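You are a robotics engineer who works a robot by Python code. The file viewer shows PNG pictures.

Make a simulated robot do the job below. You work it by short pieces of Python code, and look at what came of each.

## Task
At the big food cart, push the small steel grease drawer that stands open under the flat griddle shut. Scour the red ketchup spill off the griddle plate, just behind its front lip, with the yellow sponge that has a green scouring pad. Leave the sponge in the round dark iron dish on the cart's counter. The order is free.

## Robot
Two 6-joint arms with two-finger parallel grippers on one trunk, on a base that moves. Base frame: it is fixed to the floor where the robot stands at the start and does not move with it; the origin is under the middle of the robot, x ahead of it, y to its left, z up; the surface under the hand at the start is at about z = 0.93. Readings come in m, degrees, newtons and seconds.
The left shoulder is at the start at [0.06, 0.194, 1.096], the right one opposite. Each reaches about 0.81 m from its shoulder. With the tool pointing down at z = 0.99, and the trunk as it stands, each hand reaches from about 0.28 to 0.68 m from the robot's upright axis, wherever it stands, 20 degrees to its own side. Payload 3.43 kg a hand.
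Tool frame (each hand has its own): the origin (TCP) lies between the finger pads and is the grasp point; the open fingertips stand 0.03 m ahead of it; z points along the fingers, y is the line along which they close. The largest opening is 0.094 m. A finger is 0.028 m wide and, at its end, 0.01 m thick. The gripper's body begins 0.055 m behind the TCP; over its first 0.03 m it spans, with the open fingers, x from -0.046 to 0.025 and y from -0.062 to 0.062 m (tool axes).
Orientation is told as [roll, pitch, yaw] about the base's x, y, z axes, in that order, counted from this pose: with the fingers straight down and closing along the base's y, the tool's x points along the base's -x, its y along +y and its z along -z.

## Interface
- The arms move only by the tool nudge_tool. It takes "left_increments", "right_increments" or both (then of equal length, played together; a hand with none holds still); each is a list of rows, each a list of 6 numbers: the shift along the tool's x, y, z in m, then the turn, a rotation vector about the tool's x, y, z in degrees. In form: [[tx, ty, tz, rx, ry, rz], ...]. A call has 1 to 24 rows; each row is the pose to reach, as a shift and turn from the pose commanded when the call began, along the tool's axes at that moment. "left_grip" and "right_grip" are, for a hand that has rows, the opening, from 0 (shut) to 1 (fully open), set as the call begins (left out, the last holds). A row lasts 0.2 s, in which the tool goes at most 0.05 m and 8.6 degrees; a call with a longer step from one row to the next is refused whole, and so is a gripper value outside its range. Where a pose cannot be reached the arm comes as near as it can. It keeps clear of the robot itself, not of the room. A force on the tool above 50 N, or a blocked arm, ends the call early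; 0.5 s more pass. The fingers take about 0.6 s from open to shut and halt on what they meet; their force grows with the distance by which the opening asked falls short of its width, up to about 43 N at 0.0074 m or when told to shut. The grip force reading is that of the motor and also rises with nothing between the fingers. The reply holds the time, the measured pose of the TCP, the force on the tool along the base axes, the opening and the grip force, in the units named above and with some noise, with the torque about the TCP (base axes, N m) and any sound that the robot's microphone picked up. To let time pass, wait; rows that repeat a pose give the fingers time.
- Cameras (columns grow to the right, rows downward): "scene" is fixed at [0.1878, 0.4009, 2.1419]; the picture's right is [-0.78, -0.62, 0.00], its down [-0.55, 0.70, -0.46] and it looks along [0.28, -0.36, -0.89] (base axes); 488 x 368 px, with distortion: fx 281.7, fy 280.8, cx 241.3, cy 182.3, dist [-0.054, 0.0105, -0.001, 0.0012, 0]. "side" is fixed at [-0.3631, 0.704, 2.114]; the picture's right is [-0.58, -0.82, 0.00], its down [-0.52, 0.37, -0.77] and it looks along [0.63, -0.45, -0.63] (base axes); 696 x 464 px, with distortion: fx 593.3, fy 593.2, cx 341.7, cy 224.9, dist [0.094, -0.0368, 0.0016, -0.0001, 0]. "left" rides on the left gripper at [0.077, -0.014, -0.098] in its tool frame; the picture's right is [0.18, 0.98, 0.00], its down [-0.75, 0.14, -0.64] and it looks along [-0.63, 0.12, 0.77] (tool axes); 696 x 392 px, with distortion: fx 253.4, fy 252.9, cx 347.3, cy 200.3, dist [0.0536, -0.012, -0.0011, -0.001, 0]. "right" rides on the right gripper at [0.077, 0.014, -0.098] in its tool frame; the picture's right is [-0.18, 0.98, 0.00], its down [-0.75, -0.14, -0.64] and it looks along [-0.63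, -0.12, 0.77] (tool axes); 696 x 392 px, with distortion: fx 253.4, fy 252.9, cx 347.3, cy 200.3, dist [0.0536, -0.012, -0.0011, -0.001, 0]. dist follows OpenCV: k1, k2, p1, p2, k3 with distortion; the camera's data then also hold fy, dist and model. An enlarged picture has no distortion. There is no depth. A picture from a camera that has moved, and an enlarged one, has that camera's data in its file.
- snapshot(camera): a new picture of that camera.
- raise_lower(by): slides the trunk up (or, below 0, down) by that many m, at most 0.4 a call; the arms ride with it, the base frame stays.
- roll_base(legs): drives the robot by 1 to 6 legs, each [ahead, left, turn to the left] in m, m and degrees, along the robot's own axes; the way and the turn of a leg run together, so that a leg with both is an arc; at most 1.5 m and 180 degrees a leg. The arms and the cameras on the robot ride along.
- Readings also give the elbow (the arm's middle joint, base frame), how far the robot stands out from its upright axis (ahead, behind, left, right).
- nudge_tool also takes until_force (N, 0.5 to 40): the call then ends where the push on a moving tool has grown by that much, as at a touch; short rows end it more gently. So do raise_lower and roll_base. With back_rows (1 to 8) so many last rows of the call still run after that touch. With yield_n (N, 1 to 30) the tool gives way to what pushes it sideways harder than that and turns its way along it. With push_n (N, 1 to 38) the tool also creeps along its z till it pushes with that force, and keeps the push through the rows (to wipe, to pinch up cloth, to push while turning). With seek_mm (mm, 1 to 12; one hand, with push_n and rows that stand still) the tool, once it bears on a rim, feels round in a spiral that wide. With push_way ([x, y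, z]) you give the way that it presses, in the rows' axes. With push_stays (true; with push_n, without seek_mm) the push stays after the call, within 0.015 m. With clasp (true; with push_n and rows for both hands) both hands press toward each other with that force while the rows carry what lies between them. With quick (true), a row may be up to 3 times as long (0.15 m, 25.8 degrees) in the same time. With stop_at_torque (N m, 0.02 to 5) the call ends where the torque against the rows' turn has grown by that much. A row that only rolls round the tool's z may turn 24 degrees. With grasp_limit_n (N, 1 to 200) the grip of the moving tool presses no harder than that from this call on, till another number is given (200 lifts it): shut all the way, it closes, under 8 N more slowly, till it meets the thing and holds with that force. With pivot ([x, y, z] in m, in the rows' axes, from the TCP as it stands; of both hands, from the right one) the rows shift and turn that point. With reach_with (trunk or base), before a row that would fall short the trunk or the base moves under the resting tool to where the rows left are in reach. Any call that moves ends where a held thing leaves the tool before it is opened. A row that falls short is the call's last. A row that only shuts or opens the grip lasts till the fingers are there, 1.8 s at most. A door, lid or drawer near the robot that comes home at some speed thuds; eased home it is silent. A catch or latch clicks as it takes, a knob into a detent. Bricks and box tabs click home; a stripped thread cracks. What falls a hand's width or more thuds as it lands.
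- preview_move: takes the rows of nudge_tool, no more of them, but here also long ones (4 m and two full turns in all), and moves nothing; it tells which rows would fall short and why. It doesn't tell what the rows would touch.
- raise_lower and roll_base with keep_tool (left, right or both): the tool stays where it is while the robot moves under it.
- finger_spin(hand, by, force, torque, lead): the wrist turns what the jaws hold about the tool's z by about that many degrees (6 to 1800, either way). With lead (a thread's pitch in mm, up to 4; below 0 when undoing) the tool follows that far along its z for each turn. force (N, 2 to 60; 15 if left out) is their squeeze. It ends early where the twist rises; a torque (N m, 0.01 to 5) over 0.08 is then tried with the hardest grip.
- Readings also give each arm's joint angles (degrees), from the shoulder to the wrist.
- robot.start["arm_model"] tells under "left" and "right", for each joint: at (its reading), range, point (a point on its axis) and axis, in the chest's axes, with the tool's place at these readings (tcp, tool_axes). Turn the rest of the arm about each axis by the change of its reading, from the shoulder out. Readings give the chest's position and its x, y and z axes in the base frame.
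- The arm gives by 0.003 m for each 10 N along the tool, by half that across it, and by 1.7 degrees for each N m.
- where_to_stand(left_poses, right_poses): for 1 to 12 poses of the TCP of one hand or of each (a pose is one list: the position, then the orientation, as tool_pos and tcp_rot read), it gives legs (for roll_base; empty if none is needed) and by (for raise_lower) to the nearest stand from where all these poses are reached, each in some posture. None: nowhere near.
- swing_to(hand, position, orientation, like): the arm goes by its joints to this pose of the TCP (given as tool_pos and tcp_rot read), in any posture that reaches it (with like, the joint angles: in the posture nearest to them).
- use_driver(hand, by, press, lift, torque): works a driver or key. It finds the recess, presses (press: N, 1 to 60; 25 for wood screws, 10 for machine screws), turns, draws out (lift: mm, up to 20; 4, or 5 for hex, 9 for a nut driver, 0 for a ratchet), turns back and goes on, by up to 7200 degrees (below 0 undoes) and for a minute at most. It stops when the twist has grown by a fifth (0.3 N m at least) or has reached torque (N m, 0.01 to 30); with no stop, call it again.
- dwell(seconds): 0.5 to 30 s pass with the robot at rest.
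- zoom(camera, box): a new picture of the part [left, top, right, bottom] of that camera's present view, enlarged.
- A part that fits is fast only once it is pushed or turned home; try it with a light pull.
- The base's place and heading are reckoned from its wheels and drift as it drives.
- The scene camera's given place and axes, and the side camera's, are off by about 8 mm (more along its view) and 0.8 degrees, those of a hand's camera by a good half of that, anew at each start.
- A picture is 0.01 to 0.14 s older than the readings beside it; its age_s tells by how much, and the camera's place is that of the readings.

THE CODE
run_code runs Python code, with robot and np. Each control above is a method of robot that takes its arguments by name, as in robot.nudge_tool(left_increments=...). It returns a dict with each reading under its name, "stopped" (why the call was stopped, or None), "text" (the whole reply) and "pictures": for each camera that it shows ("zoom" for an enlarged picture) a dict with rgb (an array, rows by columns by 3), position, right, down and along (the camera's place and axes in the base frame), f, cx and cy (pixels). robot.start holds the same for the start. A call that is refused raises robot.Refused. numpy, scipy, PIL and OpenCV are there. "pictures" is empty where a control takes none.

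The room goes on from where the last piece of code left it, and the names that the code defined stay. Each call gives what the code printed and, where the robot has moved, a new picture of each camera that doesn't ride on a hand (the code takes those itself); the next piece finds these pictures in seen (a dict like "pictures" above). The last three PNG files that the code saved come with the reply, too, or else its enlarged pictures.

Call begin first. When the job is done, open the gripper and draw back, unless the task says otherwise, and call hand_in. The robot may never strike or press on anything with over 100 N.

Request:
begin()

```text
The code runs in /workdir/runs/start0.
clock: 0.0
left_tool_pos: [0.3561, 0.2152, 0.9998]
left_tcp_rot: [0.0, 0.0, 0.0]
left_contact_force: [-0.9, -0.3, -0.1]
left_ft_torque: [0.0, 0.0, 0.01]
left_width: 0.0939
left_finger_force: 0.1
left_joint angles: [-3.4, 10.6, 0.0, 130.5, -29.5, 44.1, 25.7]
left_elbow: [0.1545, 0.2926, 1.3845]
right_tool_pos: [0.3921, -0.1359, 1.0002]
right_tcp_rot: [0.0, 0.2, 0.0]
right_contact_force: [0.3, -0.3, 0.0]
right_ft_torque: [-0.03, 0.0, 0.02]
right_width: 0.0941
right_finger_force: 0.1
right_joint angles: [-15.4, 21.0, 0.0, 121.6, -27.2, 46.3, 35.9]
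right_elbow: [0.1999, -0.2574, 1.3779]
trunk travel left (down, up): [-0.525, 0.065]
robot x, y, heading: [-0.0017, 0.0017, -0.2]
stands out: [0.447, 0.312, 0.357, 0.356]
chest position: [0.0003, 0.0003, 1.0959]
chest axes: [[1.0, 0.0, 0.0004], [0.0, 1.0, 0.0], [-0.0004, 0.0, 1.0]]
at 0 s; pictures: scene, side
```

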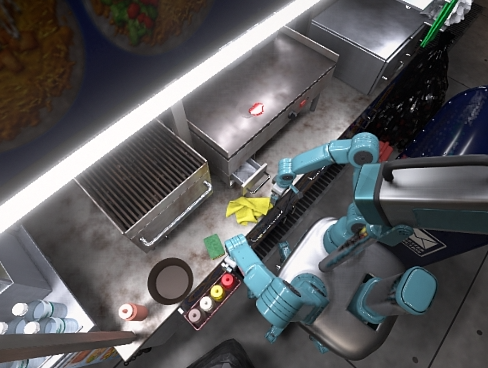

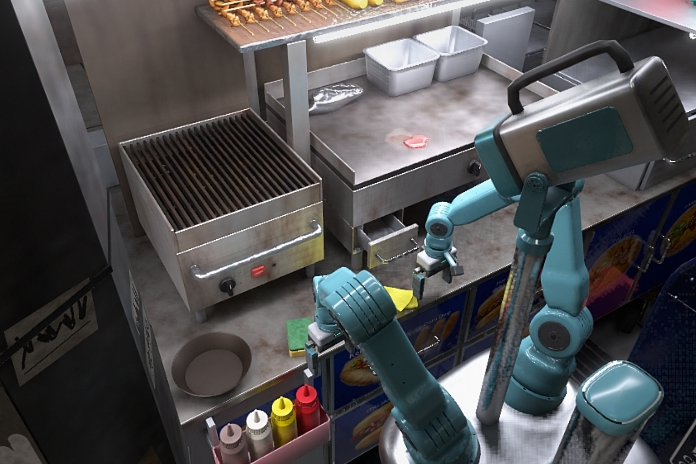

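```python
from PIL import Image
import cv2, json
print(robot.start.keys())
print(json.dumps(robot.start["arm_model"]))
def save(p,name,scale=1):
    im=Image.fromarray(p['rgb'].astype(np.uint8))
    if scale!=1: im=im.resize((int(im.width*scale),int(im.height*scale)),Image.LANCZOS)
    im.save(name)
L0=robot.snapshot(camera='left')['pictures']['left']
R0=robot.snapshot(camera='right')['pictures']['right']
print({k:v for k,v in L0.items() if k!='rgb'})
print({k:v for k,v in R0.items() if k!='rgb'})
save(L0,'l0.png',1.5); save(R0,'r0.png',1.5)
Z=robot.zoom(camera='scene',box=[130,70,340,310])['pictures']['zoom']
print({k:v for k,v in Z.items() if k!='rgb'},Z['rgb'].shape)
save(Z,'z.png')
```

```text
dict_keys(['stopped', 'text', 'clock', 'left_tool_pos', 'left_tcp_rot', 'left_contact_force', 'left_ft_torque', 'left_width', 'left_finger_force', 'left_joint angles', 'left_elbow', 'right_tool_pos', 'right_tcp_rot', 'right_contact_force', 'right_ft_torque', 'right_width', 'right_finger_force', 'right_joint angles', 'right_elbow', 'trunk travel left (down, up)', 'robot x, y, heading', 'stands out', 'chest position', 'chest axes', 'pictures', 'arm_model'])
{"left": {"at": [-3.42, 10.59, 0.0, 130.54, -29.47, 44.06, 25.74], "range": [[-129.0, 129.0], [-84.0, 118.0], [0.0, 0.0], [2.0, 147.0], [-164.0, 164.0], [-115.0, 115.0], [-172.0, 172.0]], "point": [[0.0603, 0.1408, -0.1468], [0.0604, 0.1944, 0.0], [0.0779, 0.2256, 0.0886], [0.1532, 0.2944, 0.29], [0.2368, 0.2732, 0.2464], [0.3566, 0.2154, 0.1089], [0.3566, 0.2154, 0.0389]], "axis": [[0.0003, 0.3429, 0.9394], [0.0595, 0.9377, -0.3423], [0.0, 0.0, 0.0], [0.0595, 0.9377, -0.3423], [-0.6262, 0.3021, 0.7188], [0.4343, 0.9008, -0.0003], [0.0003, 0.0003, 1.0]], "slides": [false, false, false, false, false, false, false], "tcp": [0.3566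, 0.2153, -0.0961], "tool_axes": [[-1.0, 0.0, 0.0003], [0.0, 1.0, -0.0003], [-0.0003, -0.0003, -1.0]]}, "right": {"at": [-15.44, 21.01, 0.0, 121.62, -27.2, 46.28, 35.93], "range": [[-129.0, 129.0], [-84.0, 118.0], [0.0, 0.0], [2.0, 147.0], [-164.0, 164.0], [-115.0, 115.0], [-172.0, 172.0]], "point": [[0.0603, -0.1408, -0.1468], [0.0604, -0.1943, 0.0], [0.0934, -0.2164, 0.0869], [0.2021, -0.2553, 0.281], [0.2815, -0.2174, 0.2412], [0.3934, -0.1362, 0.1089], [0.3934, -0.1362, 0.0389]], "axis": [[-0.0003, 0.3429, -0.9394], [-0.2662, 0.9055, 0.3306], [0.0, 0.0, 0.0], [-0.2662, 0.9055, 0.3306], [0.5848, 0.4243, -0.6913], [-0.587, 0.8096, 0.0003], [-0.0003, 0.0001, -1.0]], "slides": [false, false, false, false, false, false, false], "tcp": [0.3934, -0.1362, -0.0961], "tool_axes": [[-1.0, -0.0002, 0.0003], [-0.0002, 1.0, 0.0001], [-0.0003, 0.0001, -1.0]]}}
{'position': array([0.2779, 0.1999, 1.0976]), 'right': array([-0.186 ,  0.9826, -0.0016]), 'down': array([0.7522, 0.1434, 0.6431]), 'along': array([ 0.6321,  0.1184, -0.7657]), 'f': 253.4, 'cx': 347.3, 'cy': 200.3, 'fy': 252.9, 'dist': array([ 0.0536, -0.012 , -0.0011, -0.001 ,  0.    ]), 'model': 'radial', 'age_s': 0.02}
{'position': array([ 0.3151, -0.122 ,  1.0976]), 'right': array([ 1.832e-01,  9.830e-01, -5.000e-04]), 'down': array([ 0.7544, -0.1402,  0.6413]), 'along': array([ 0.6303, -0.1179, -0.7673]), 'f': 253.4, 'cx': 347.3, 'cy': 200.3, 'fy': 252.9, 'dist': array([ 0.0536, -0.012 , -0.0011, -0.001 ,  0.    ]), 'model': 'radial', 'age_s': 0.044}
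{'position': array([0.1878, 0.4009, 2.1419]), 'right': array([-0.7834, -0.6215,  0.    ]), 'down': array([-0.5523,  0.6963, -0.4583]), 'along': array([ 0.2848, -0.3591, -0.8888]), 'f': 427.6, 'cx': 254.2, 'cy': 173.6, 'age_s': 0.11} (372, 488, 3)
at 0 s; pictures: l0.png, r0.png, z.png
```

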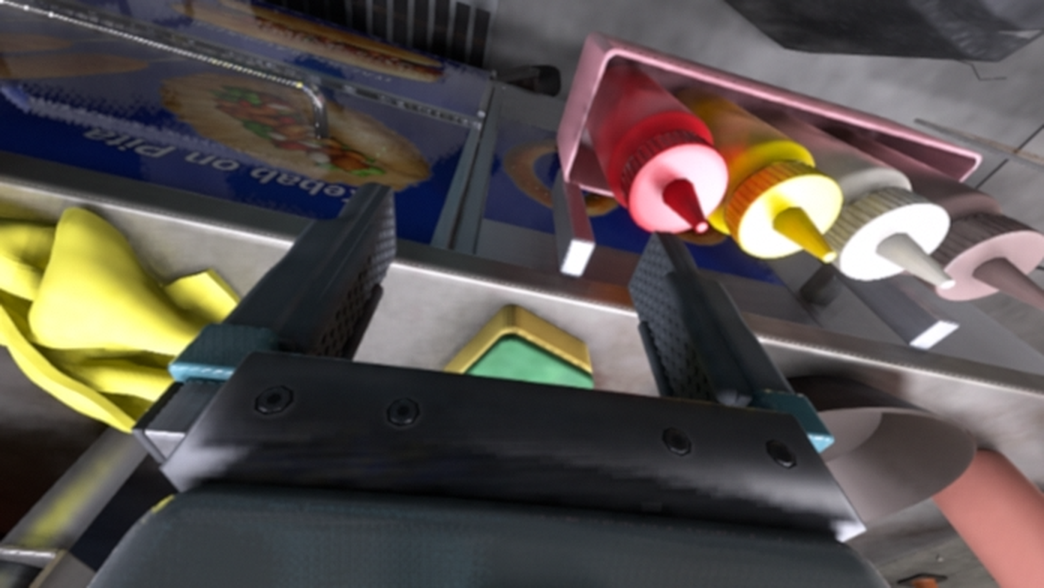

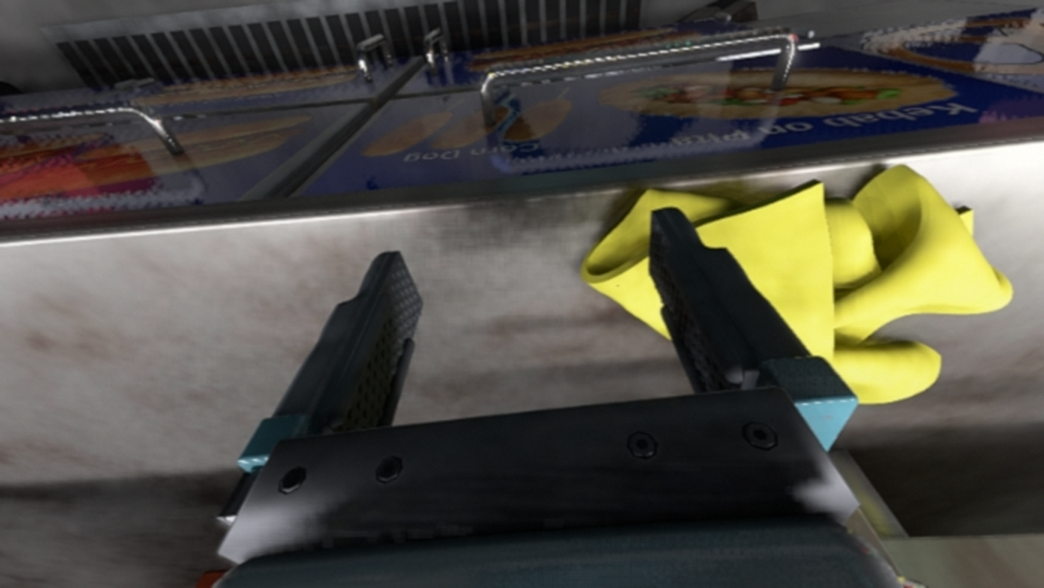

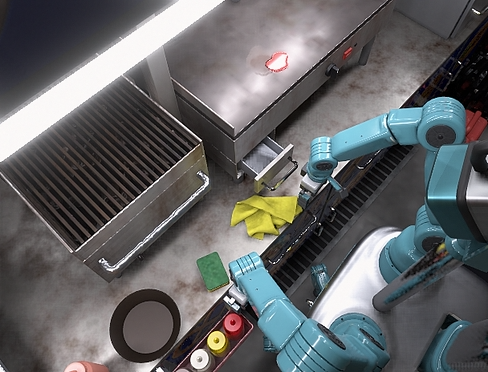

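```python
def zoom(cam,box,name=None,scale=2):
    Z=robot.zoom(camera=cam,box=box)['pictures']['zoom']
    if name: save(Z,name,scale)
    return Z
Zs1=zoom('scene',[215,140,295,200],'a.png')
Zd1=zoom('side',[330,195,450,275],'b.png',1.5)
Zd2=zoom('side',[360,105,480,185],'c.png',1.5)
for Z in (Zs1,Zd1,Zd2): print({k:v for k,v in Z.items() if k!='rgb'},Z['rgb'].shape)
```

```text
{'position': array([0.1878, 0.4009, 2.1419]), 'right': array([-0.7834, -0.6215,  0.    ]), 'down': array([-0.5523,  0.6963, -0.4583]), 'along': array([ 0.2848, -0.3591, -0.8888]), 'f': 1715.5, 'cx': 160.5, 'cy': 261.2, 'age_s': 0.11} (372, 488, 3)
{'position': array([-0.3631,  0.704 ,  2.114 ]), 'right': array([-0.5785, -0.8157,  0.    ]), 'down': array([-0.5174,  0.367 , -0.7731]), 'along': array([ 0.6306, -0.4472, -0.6343]), 'f': 3410.3, 'cx': 71.2, 'cy': 171.7, 'age_s': 0.114} (460, 696, 3)
{'position': array([-0.3631,  0.704 ,  2.114 ]), 'right': array([-0.5785, -0.8157,  0.    ]), 'down': array([-0.5174,  0.367 , -0.7731]), 'along': array([ 0.6306, -0.4472, -0.6343]), 'f': 3417.4, 'cx': -100.9, 'cy': 688.8, 'age_s': 0.114} (460, 696, 3)
at 0 s; pictures: a.png, b.png, c.png
```

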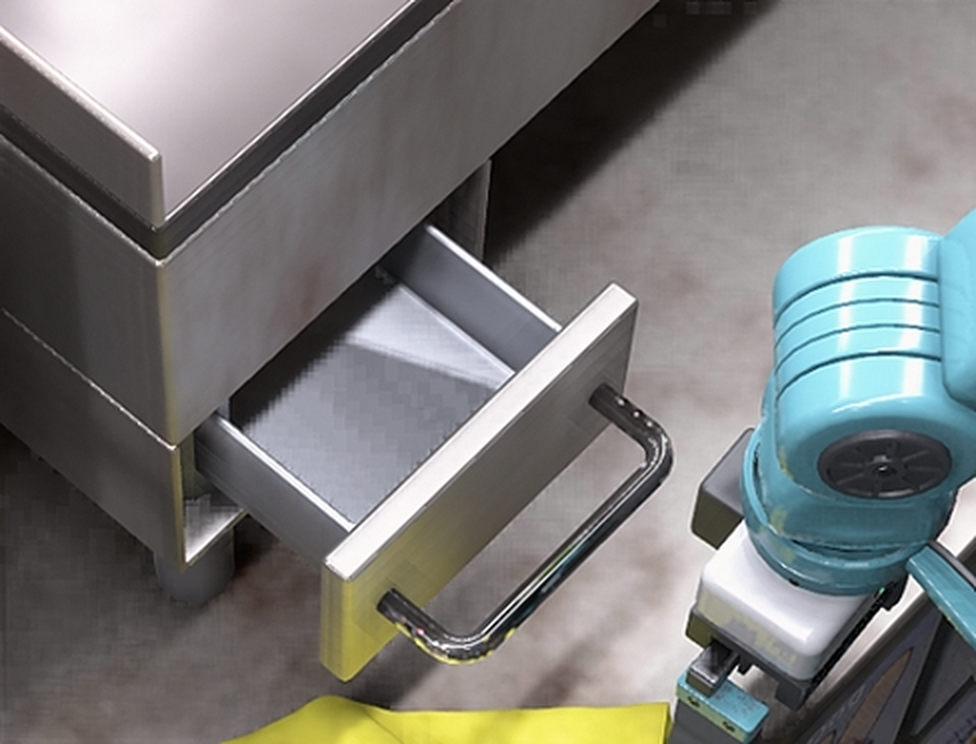

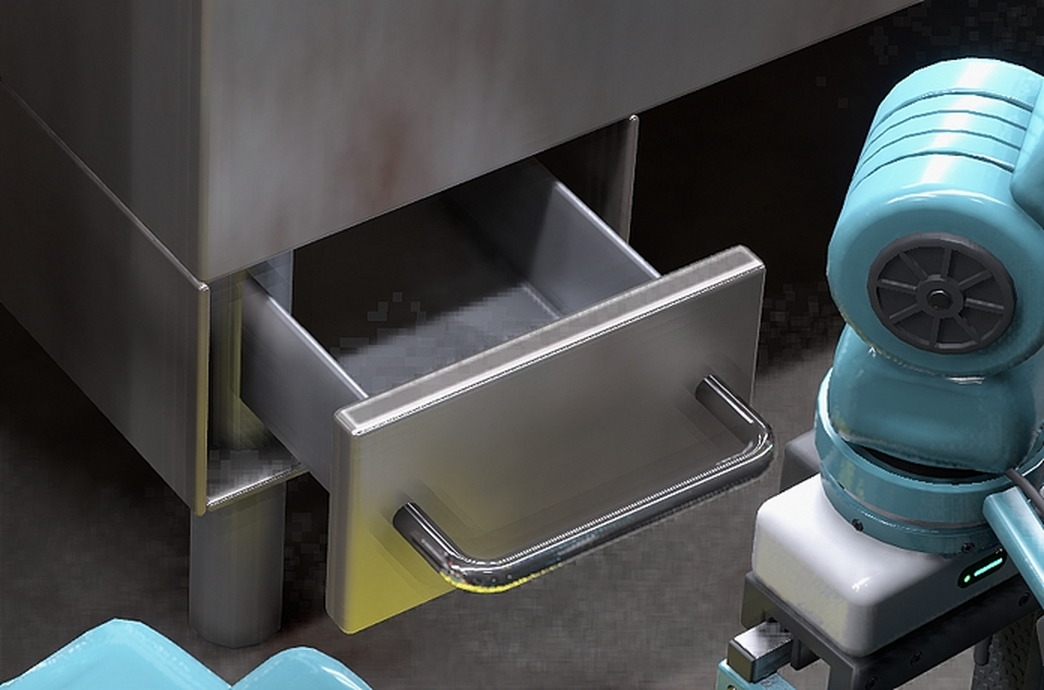

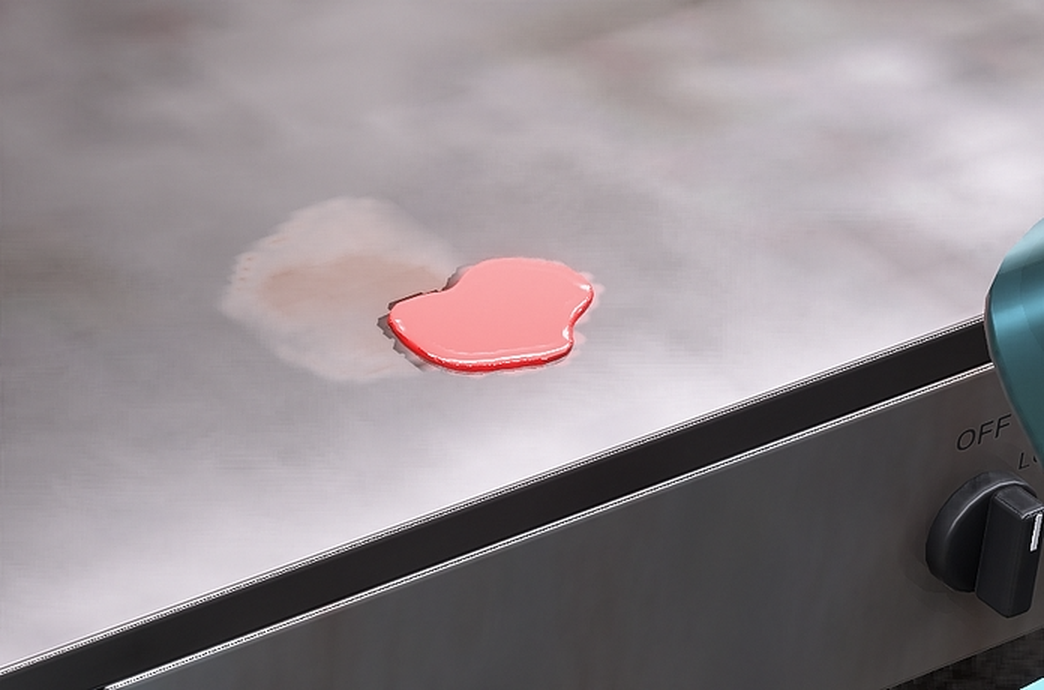

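```python
Zs2=zoom('scene',[220,80,300,140],'a.png')
Zs3=zoom('scene',[135,220,255,310],'b.png',2)
Zd3=zoom('side',[160,290,340,410],'c.png',1.5)
for Z in (Zs2,Zs3,Zd3): print({k:v for k,v in Z.items() if k!='rgb'},Z['rgb'].shape)
```

```text
{'position': array([0.1878, 0.4009, 2.1419]), 'right': array([-0.7834, -0.6215,  0.    ]), 'down': array([-0.5523,  0.6963, -0.4583]), 'along': array([ 0.2848, -0.3591, -0.8888]), 'f': 1706.4, 'cx': 129.8, 'cy': 628.0, 'age_s': 0.11} (372, 488, 3)
{'position': array([0.1878, 0.4009, 2.1419]), 'right': array([-0.7834, -0.6215,  0.    ]), 'down': array([-0.5523,  0.6963, -0.4583]), 'along': array([ 0.2848, -0.3591, -0.8888]), 'f': 1123.6, 'cx': 432.9, 'cy': -150.4, 'age_s': 0.11} (372, 488, 3)
{'position': array([-0.3631,  0.704 ,  2.114 ]), 'right': array([-0.5785, -0.8157,  0.    ]), 'down': array([-0.5174,  0.367 , -0.7731]), 'along': array([ 0.6306, -0.4472, -0.6343]), 'f': 2294.8, 'cx': 699.2, 'cy': -249.2, 'age_s': 0.114} (460, 696, 3)
at 0 s; pictures: a.png, b.png, c.png
```

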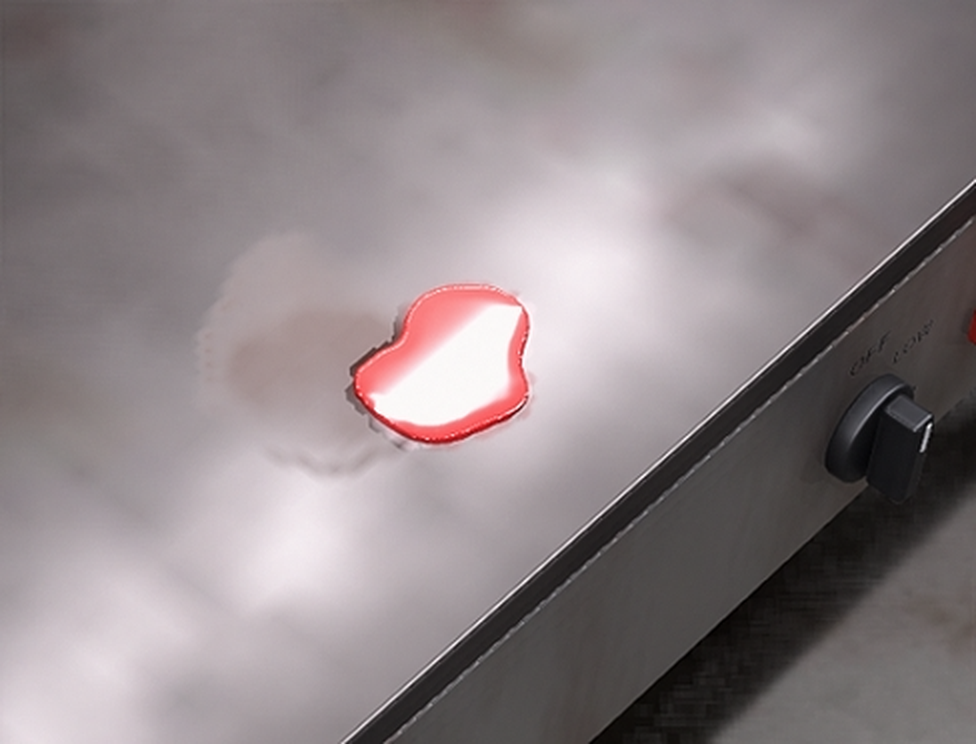

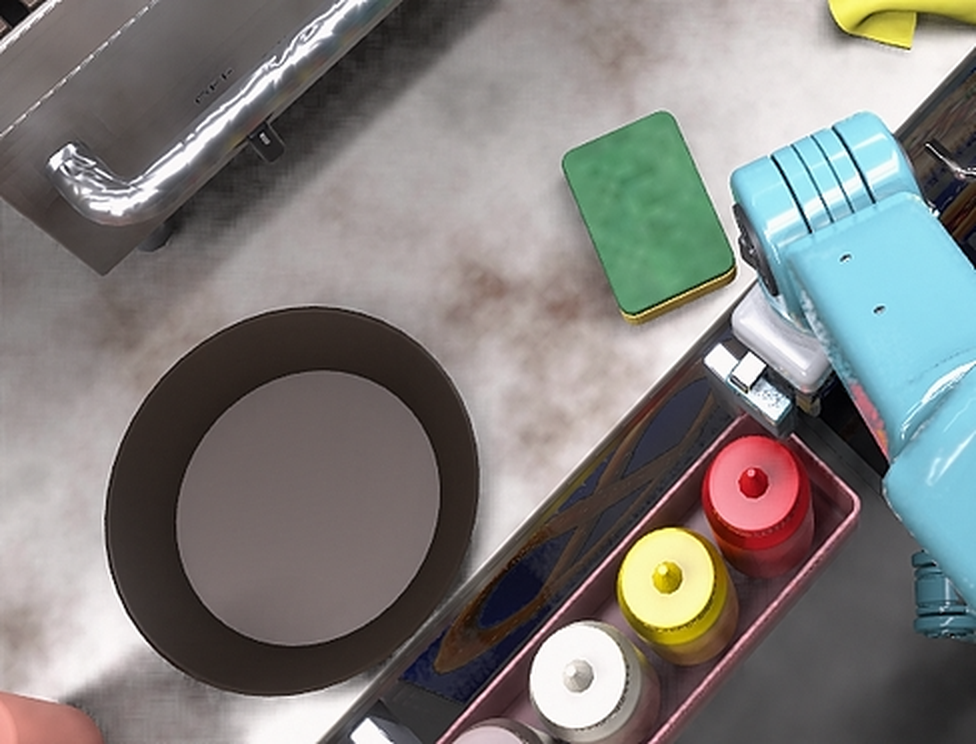

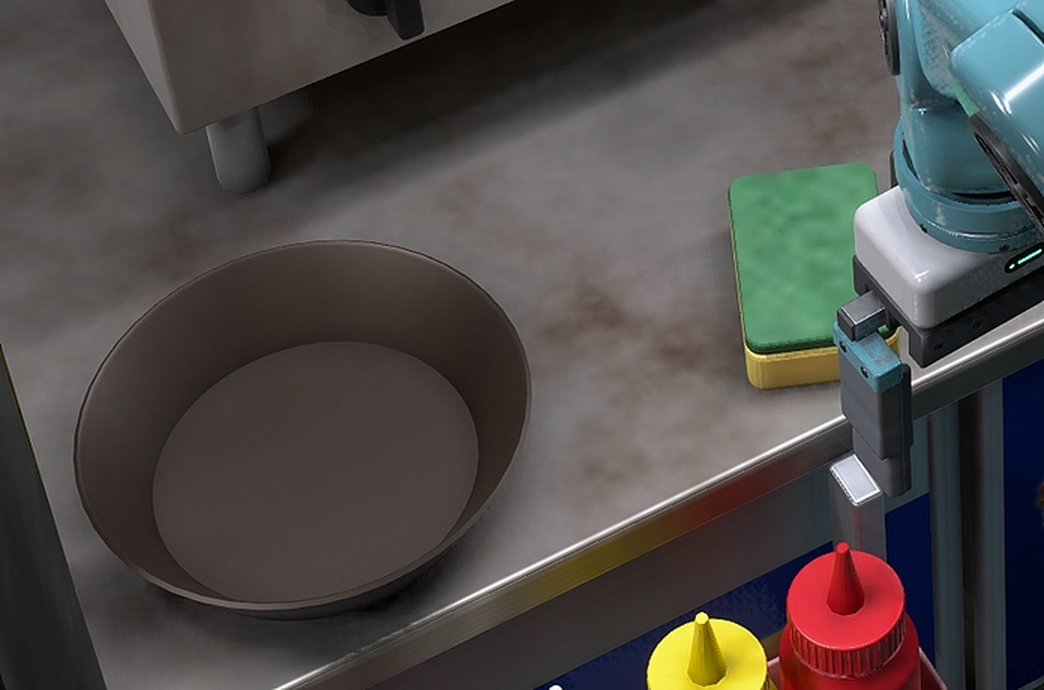

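```python
def ray(P,u,v,s=1):
    u=(u+0.5)/s-0.5; v=(v+0.5)/s-0.5
    fy=P.get('fy',P['f'])
    if 'dist' in P and P['dist'] is not None:
        K=np.array([[P['f'],0,P['cx']],[0,fy,P['cy']],[0,0,1.]])
        x,y=cv2.undistortPoints(np.array([[[u,v]]],float),K,np.array(P['dist'],float))[0,0]
    else:
        x=(u-P['cx'])/P['f']; y=(v-P['cy'])/fy
    d=x*np.array(P['right'])+y*np.array(P['down'])+np.array(P['along'])
    return np.array(P['position'],float),d/np.linalg.norm(d)
def tri(*rays):
    A=np.zeros((3,3));b=np.zeros(3)
    for o,d in rays:
        M=np.eye(3)-np.outer(d,d);A+=M;b+=M@o
    p=np.linalg.solve(A,b)
    return p.round(4),[round(float(np.linalg.norm(np.cross(p-o,d))),4) for o,d in rays]
def onz(r,z):
    o,d=r; return (o+d*(z-o[2])/d[2]).round(4)
def proj(P,p,s=1):
    q=np.array(p)-P['position']; x=q@P['right']/(q@P['along']); y=q@P['down']/(q@P['along'])
    if 'dist' in P:
        k1,k2,p1,p2,k3=P['dist']; r2=x*x+y*y; k=1+k1*r2+k2*r2*r2
        x,y=x*k+2*p1*x*y+p2*(r2+2*x*x), y*k+p1*(r2+2*y*y)+2*p2*x*y
    return np.array([(x*P['f']+P['cx']+0.5)*s-0.5,(y*P.get('fy',P['f'])+P['cy']+0.5)*s-0.5])
print('drawer front top left',tri(ray(Zs1,347,580,2),ray(Zd1,355,435,1.5)))
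print('drawer front top right',tri(ray(Zs1,635,299,2),ray(Zd1,765,265,1.5)))
print('drawer front bottom left',tri(ray(Zs1,347,680,2),ray(Zd1,350,632,1.5)))
print('handle left root',tri(ray(Zs1,388,602,2),ray(Zd1,405,517,1.5)))
print('handle right root',tri(ray(Zs1,601,397,2),ray(Zd1,707,388,1.5)))
print('handle left corner',tri(ray(Zs1,462,650,2),ray(Zd1,478,578,1.5)))
print('housing top left',tri(ray(Zs1,176,447,2),ray(Zd1,205,287,1.5)))
print('housing bot left',tri(ray(Zs1,185,570,2),ray(Zd1,205,512,1.5)))
print('housing top right',tri(ray(Zs1,490,160,2),ray(Zd1,636,117,1.5)))
print('spill left',tri(ray(Zs2,355,382,2),ray(Zd2,388,320,1.5)))
print('spill notch',tri(ray(Zs2,402,338,2),ray(Zd2,450,287,1.5)))
print('spill centre',tri(ray(Zs2,450,365,2),ray(Zd2,497,313,1.5)))
print('knob',tri(ray(Zs2,927,438,2),ray(Zd2,1036,530,1.5)))
print('sponge far left',tri(ray(Zs3,562,155,2),ray(Zd3,728,180,1.5)))
print('sponge far right',tri(ray(Zs3,668,108,2),ray(Zd3,872,162,1.5)))
print('sponge near left',tri(ray(Zs3,625,316,2),ray(Zd3,748,350,1.5)))
print('dish bottom centre',tri(ray(Zs3,308,508,2),ray(Zd3,316,475,1.5)))
print('dish rim centre',tri(ray(Zs3,292,500,2),ray(Zd3,302,425,1.5)))
print('red nozzle',tri(ray(Zs3,752,472,2),ray(Zd3,842,546,1.5)),tri(ray(Zs3,752,472,2),ray(Zd3,842,546,1.5),ray(L0,702,228,1.5)))
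print('yellow nozzle',tri(ray(Zs3,662,570,2),ray(Zd3,701,617,1.5)),tri(ray(Zs3,662,570,2),ray(Zd3,701,617,1.5),ray(L0,829,257,1.5)))
```

```text
drawer front top left (array([0.4858, 0.014 , 1.1536]), [0.0014, 0.0014])
drawer front top right (array([ 0.474 , -0.128 ,  1.1563]), [0.0005, 0.0005])
drawer front bottom left (array([0.4854, 0.0134, 1.0766]), [0.0012, 0.0012])
handle left root (array([ 0.4811, -0.0023,  1.1172]), [0.0015, 0.0015])
handle right root (array([ 0.4706, -0.1071,  1.1215]), [0.0014, 0.0014])
handle left corner (array([ 0.452 , -0.0056,  1.1133]), [0.001, 0.001])
housing top left (array([0.5579, 0.0134, 1.1592]), [0.002, 0.002])
housing bot left (array([0.5574, 0.0133, 1.0707]), [0.0012, 0.0012])
housing top right (array([ 0.5428, -0.1365,  1.1645]), [0.0014, 0.0014])
spill left (array([ 0.631 , -0.2035,  1.2981]), [0.0023, 0.0023])
spill notch (array([ 0.6267, -0.2232,  1.3047]), [0.0018, 0.0018])
spill centre (array([ 0.6082, -0.2251,  1.3038]), [0.0011, 0.0011])
knob (array([ 0.4938, -0.3485,  1.24  ]), [0.0003, 0.0003])
sponge far left (array([0.5101, 0.2485, 1.0111]), [0.002, 0.002])
sponge far right (array([0.4827, 0.1952, 1.0128]), [0.0008, 0.0008])
sponge near left (array([0.4314, 0.2883, 1.0074]), [0.0009, 0.0009])
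dish bottom centre (array([0.4978, 0.4519, 0.9796]), [0.0005, 0.0005])
dish rim centre (array([0.4978, 0.4528, 1.0123]), [0.0008, 0.0008])
red nozzle (array([0.3355, 0.3053, 0.9991]), [0.0009, 0.0009]) (array([0.3467, 0.2949, 0.9594]), [0.009, 0.012, 0.0085])
yellow nozzle (array([0.3405, 0.366 , 0.9976]), [0.0005, 0.0005]) (array([0.3523, 0.3581, 0.9562]), [0.0089, 0.0125, 0.0082])
at 0 s; pictures: none, as the robot has not moved
```

```python
from scipy.spatial.transform import Rotation as Rot, Slerp
RD=np.array([[-1,0,0],[0,1,0],[0,0,-1.]])
def rpy2R(rpy): return Rot.from_euler('xyz',rpy,degrees=True).as_matrix()@RD
def R2rpy(R): return Rot.from_matrix(R@RD.T).as_euler('xyz',degrees=True)
last=dict(robot.start)
def upd(r):
    global last
    for k,v in r.items():
        if k not in('pictures',): last[k]=v
    return r
def pose(h): return np.array(last[h+'_tool_pos'],float), rpy2R(last[h+'_tcp_rot'])
def show(h=None):
    for hh in ([h] if h else ['left','right']):
        print(hh,'pos',last[hh+'_tool_pos'],'rot',last[hh+'_tcp_rot'],'F',last[hh+'_contact_force'],'T',last[hh+'_ft_torque'],'w',last[hh+'_width'],'ff',last[hh+'_finger_force'],'q',last[hh+'_joint angles'],'elb',last[hh+'_elbow'])
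    print('  t',last['clock'],'stopped',last.get('stopped'),'base',last['robot x, y, heading'],'chest',last['chest position'])
def mkrows(h,wps,step=0.03,astep=6.0):
    p0,R0=pose(h); rows=[]; pp,Rp=p0,R0
    for p,R in wps:
        p=np.array(p,float)
        if R is None: R=Rp
        elif np.shape(R)==(3,): R=rpy2R(R)
        rv=Rot.from_matrix(Rp.T@R).as_rotvec()
        n=max(1,int(np.ceil(max(np.linalg.norm(p-pp)/step,np.degrees(np.linalg.norm(rv))/astep))))
        for i in range(1,n+1):
            pi=pp+(p-pp)*i/n; Ri=Rp@Rot.from_rotvec(rv*i/n).as_matrix()
            rows.append([float(x) for x in list(R0.T@(pi-p0))+list(Rot.from_matrix(R0.T@Ri).as_rotvec(degrees=True))])
        pp,Rp=p,R
    return rows
def prev(h,wps,step=0.05,astep=8):
    rows=mkrows(h,wps,step,astep)
    if len(rows)>24: rows=mkrows(h,wps,step*len(rows)/20,astep*len(rows)/20)
    r=robot.preview_move(**{h+'_increments':rows}); print(r['text']); return r
def go(h,p,R=None,step=0.03,astep=6.0,grip=None,via=(),quiet=False,**kw):
    rows=mkrows(h,list(via)+[(p,R)],step,astep)
    assert len(rows)<=24,len(rows)
    a={h+'_increments':rows}
    if grip is not None: a[h+'_grip']=grip
    r=upd(robot.nudge_tool(**a,**kw))
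    if not quiet: show(h)
    return r
def snap(c,name=None,scale=1.5):
    r=robot.snapshot(camera=c); P=r['pictures'][c]
    if c in('left','right'):
        P['tp'],P['tR']=pose(c); P['hand']=c
    if name: save(P,name,scale)
    return P
for P,h in((L0,'left'),(R0,'right')):
    P['tp'],P['tR']=pose(h); P['hand']=h
prev('left',[([0.356,0.215,1.18],[0,0,0])])
prev('right',[([0.35,-0.15,1.02],[0,0,0]),([0.34,-0.15,1.18],[0,0,0])])
r=go('left',[0.356,0.215,1.18],[0,0,0])
print(r['text'])
r=go('right',[0.34,-0.15,1.18],[0,0,0],via=[([0.35,-0.15,1.02],[0,0,0])])
L1=snap('left','a.png'); R1=snap('right','b.png')
```

```text
every row is in reach
every row is in reach
left pos [0.3569, 0.2156, 1.1815] rot [0.0, -0.1, 0.0] F [-0.6, -0.4, -0.1] T [0.04, -0.02, 0.01] w 0.0939 ff 0.0 q [-15.0, -1.5, 0.0, 106.7, -19.6, 80.7, 19.1] elb [0.0843, 0.2965, 1.4008]
  t 1.9 stopped None base [-0.0017, 0.0017, -0.2] chest [0.0007, 0.0003, 1.0959]
clock: 1.9
left_tool_pos: [0.3569, 0.2156, 1.1815]
left_tcp_rot: [0.0, -0.1, 0.0]
left_contact_force: [-0.6, -0.4, -0.1]
left_ft_torque: [0.04, -0.02, 0.01]
left_width: 0.0939
left_finger_force: 0.0
left_joint angles: [-15.0, -1.5, 0.0, 106.7, -19.6, 80.7, 19.1]
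left_elbow: [0.0843, 0.2965, 1.4008]
right_tool_pos: [0.3923, -0.1359, 1.0]
right_tcp_rot: [0.0, 0.2, 0.0]
right_contact_force: [-0.3, 0.3, 0.9]
right_ft_torque: [-0.02, -0.01, 0.02]
right_width: 0.0941
right_finger_force: 0.2
right_joint angles: [-15.5, 21.0, 0.0, 121.7, -27.2, 46.3, 36.0]
right_elbow: [0.2005, -0.2555, 1.379]
left joints allow a turn about the tool's z of: [190.0, -150.0]
trunk travel left (down, up): [-0.525, 0.065]
robot x, y, heading: [-0.0017, 0.0017, -0.2]
stands out: [0.448, 0.312, 0.365, 0.356]
chest position: [0.0007, 0.0003, 1.0959]
chest axes: [[1.0, 0.0, 0.0], [0.0, 1.0, 0.0], [0.0, 0.0, 1.0]]
right pos [0.3394, -0.1497, 1.1795] rot [0.0, 0.1, 0.0] F [0.1, 0.5, 0.1] T [0.02, -0.03, 0.02] w 0.0941 ff 0.1 q [-26.6, 0.2, 0.0, 109.6, -18.2, 80.0, 31.3] elb [0.0922, -0.2859, 1.3998]
  t 4.0 stopped None base [-0.0017, 0.0017, -0.2] chest [0.0005, 0.0003, 1.0959]
at 4 s; pictures: scene, side, a.png, b.png
```

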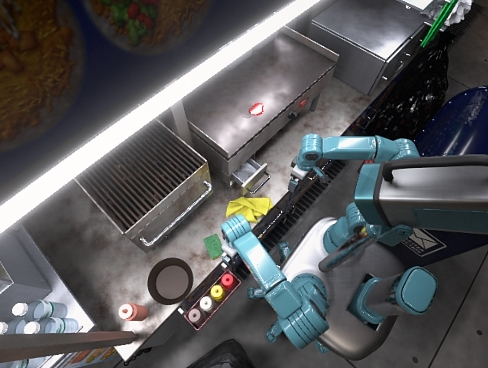

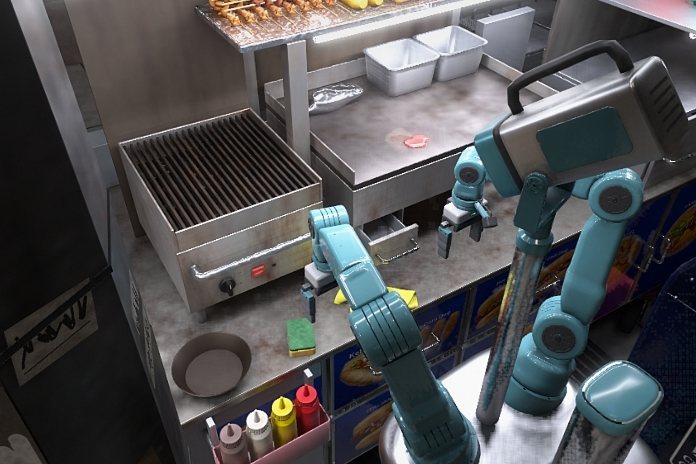

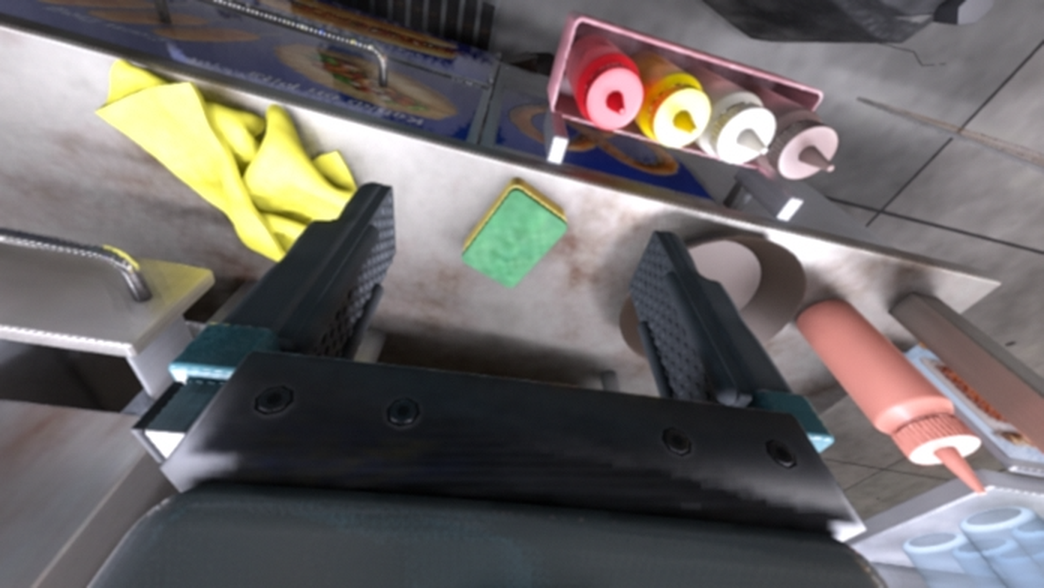

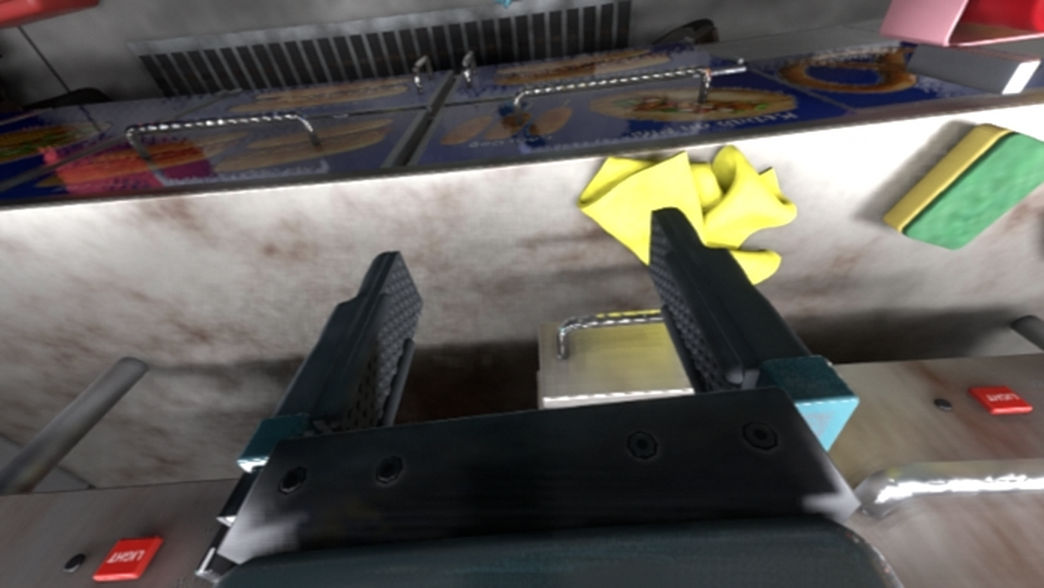

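```python
prev('right',[([0.36,-0.12,1.2],[0,-30,0])])
prev('left',[([0.36,0.2,1.2],[0,-30,0])])
r=go('right',[0.36,-0.12,1.2],[0,-30,0])
r=go('left',[0.36,0.2,1.2],[0,-30,0])
L2=snap('left','a.png'); R2=snap('right','b.png')
prev('right',[([0.38,-0.2,1.42],[0,-30,0])])
```

```text
every row is in reach
every row is in reach
right pos [0.3594, -0.1217, 1.201] rot [0.0, -30.2, 0.0] F [-0.9, -0.4, -0.8] T [0.0, 0.02, 0.02] w 0.0941 ff 0.0 q [-40.2, -8.7, 0.0, 122.4, -39.8, 59.9, 53.4] elb [0.0506, -0.3114, 1.3911]
  t 5.7 stopped None base [-0.0017, 0.0017, -0.2] chest [0.0005, 0.0002, 1.0959]
left pos [0.3601, 0.1987, 1.2001] rot [0.1, -30.1, 0.0] F [0.0, -1.3, 0.0] T [0.0, -0.02, 0.01] w 0.0939 ff 0.0 q [-25.1, -17.3, 0.0, 124.4, -35.4, 56.7, 35.5] elb [0.0038, 0.3258, 1.3845]
  t 7.2 stopped None base [-0.0017, 0.0017, -0.2] chest [0.0007, 0.0001, 1.0959]
every row is in reach
at 7 s; pictures: scene, side, a.png, b.png
```

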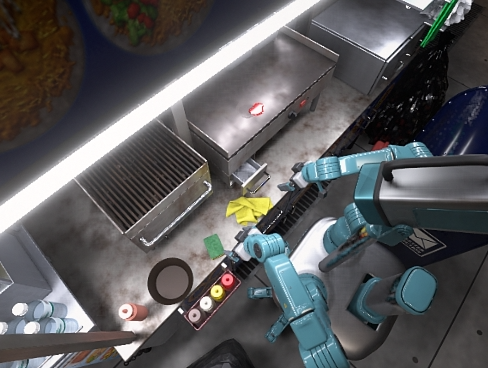

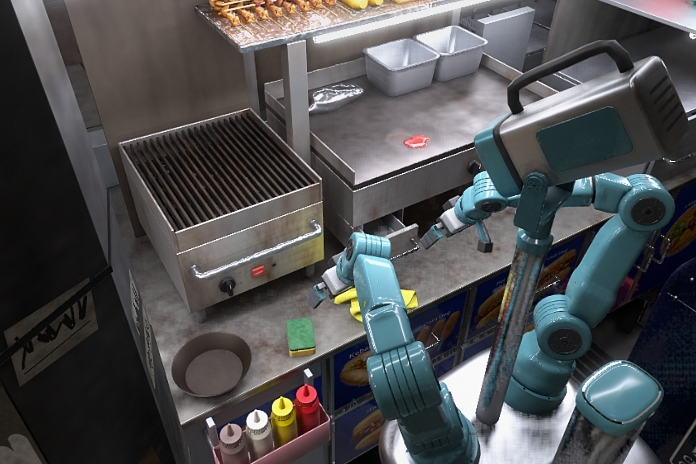

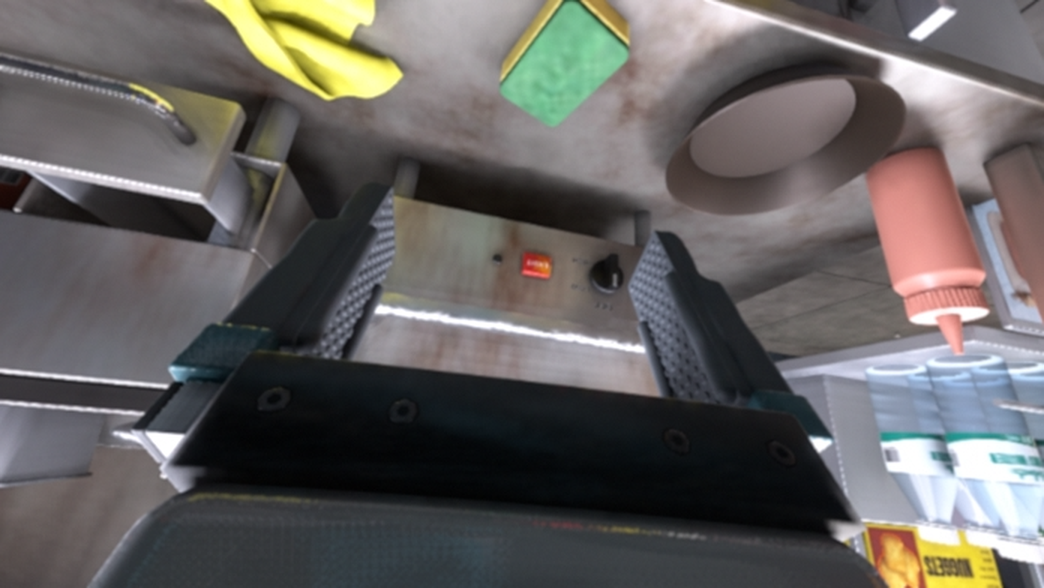

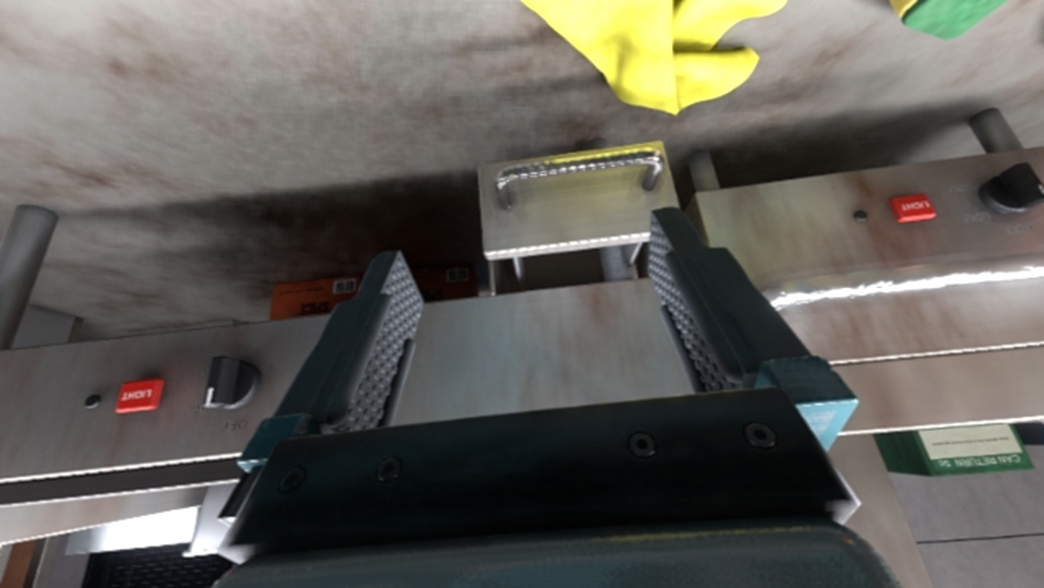

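```python
r=go('right',[0.38,-0.2,1.42],[0,-30,0])
R3=snap('right','a.png')
Zd4=zoom('side',[360,105,480,185],'b.png',1.5)
Zd5=zoom('side',[190,0,550,240],'c.png',1.5)
```

```text
right pos [0.3811, -0.1999, 1.4196] rot [0.2, -30.0, 0.1] F [0.1, 0.3, -0.2] T [0.01, 0.01, 0.03] w 0.0941 ff 0.0 q [-37.1, 0.2, 0.0, 64.0, -32.8, 98.9, 21.5] elb [0.0911, -0.2831, 1.4023]
  t 9.5 stopped None base [-0.0017, 0.0017, -0.2] chest [0.0005, 0.0003, 1.0959]
at 10 s; pictures: scene, side, a.png, b.png, c.png
```

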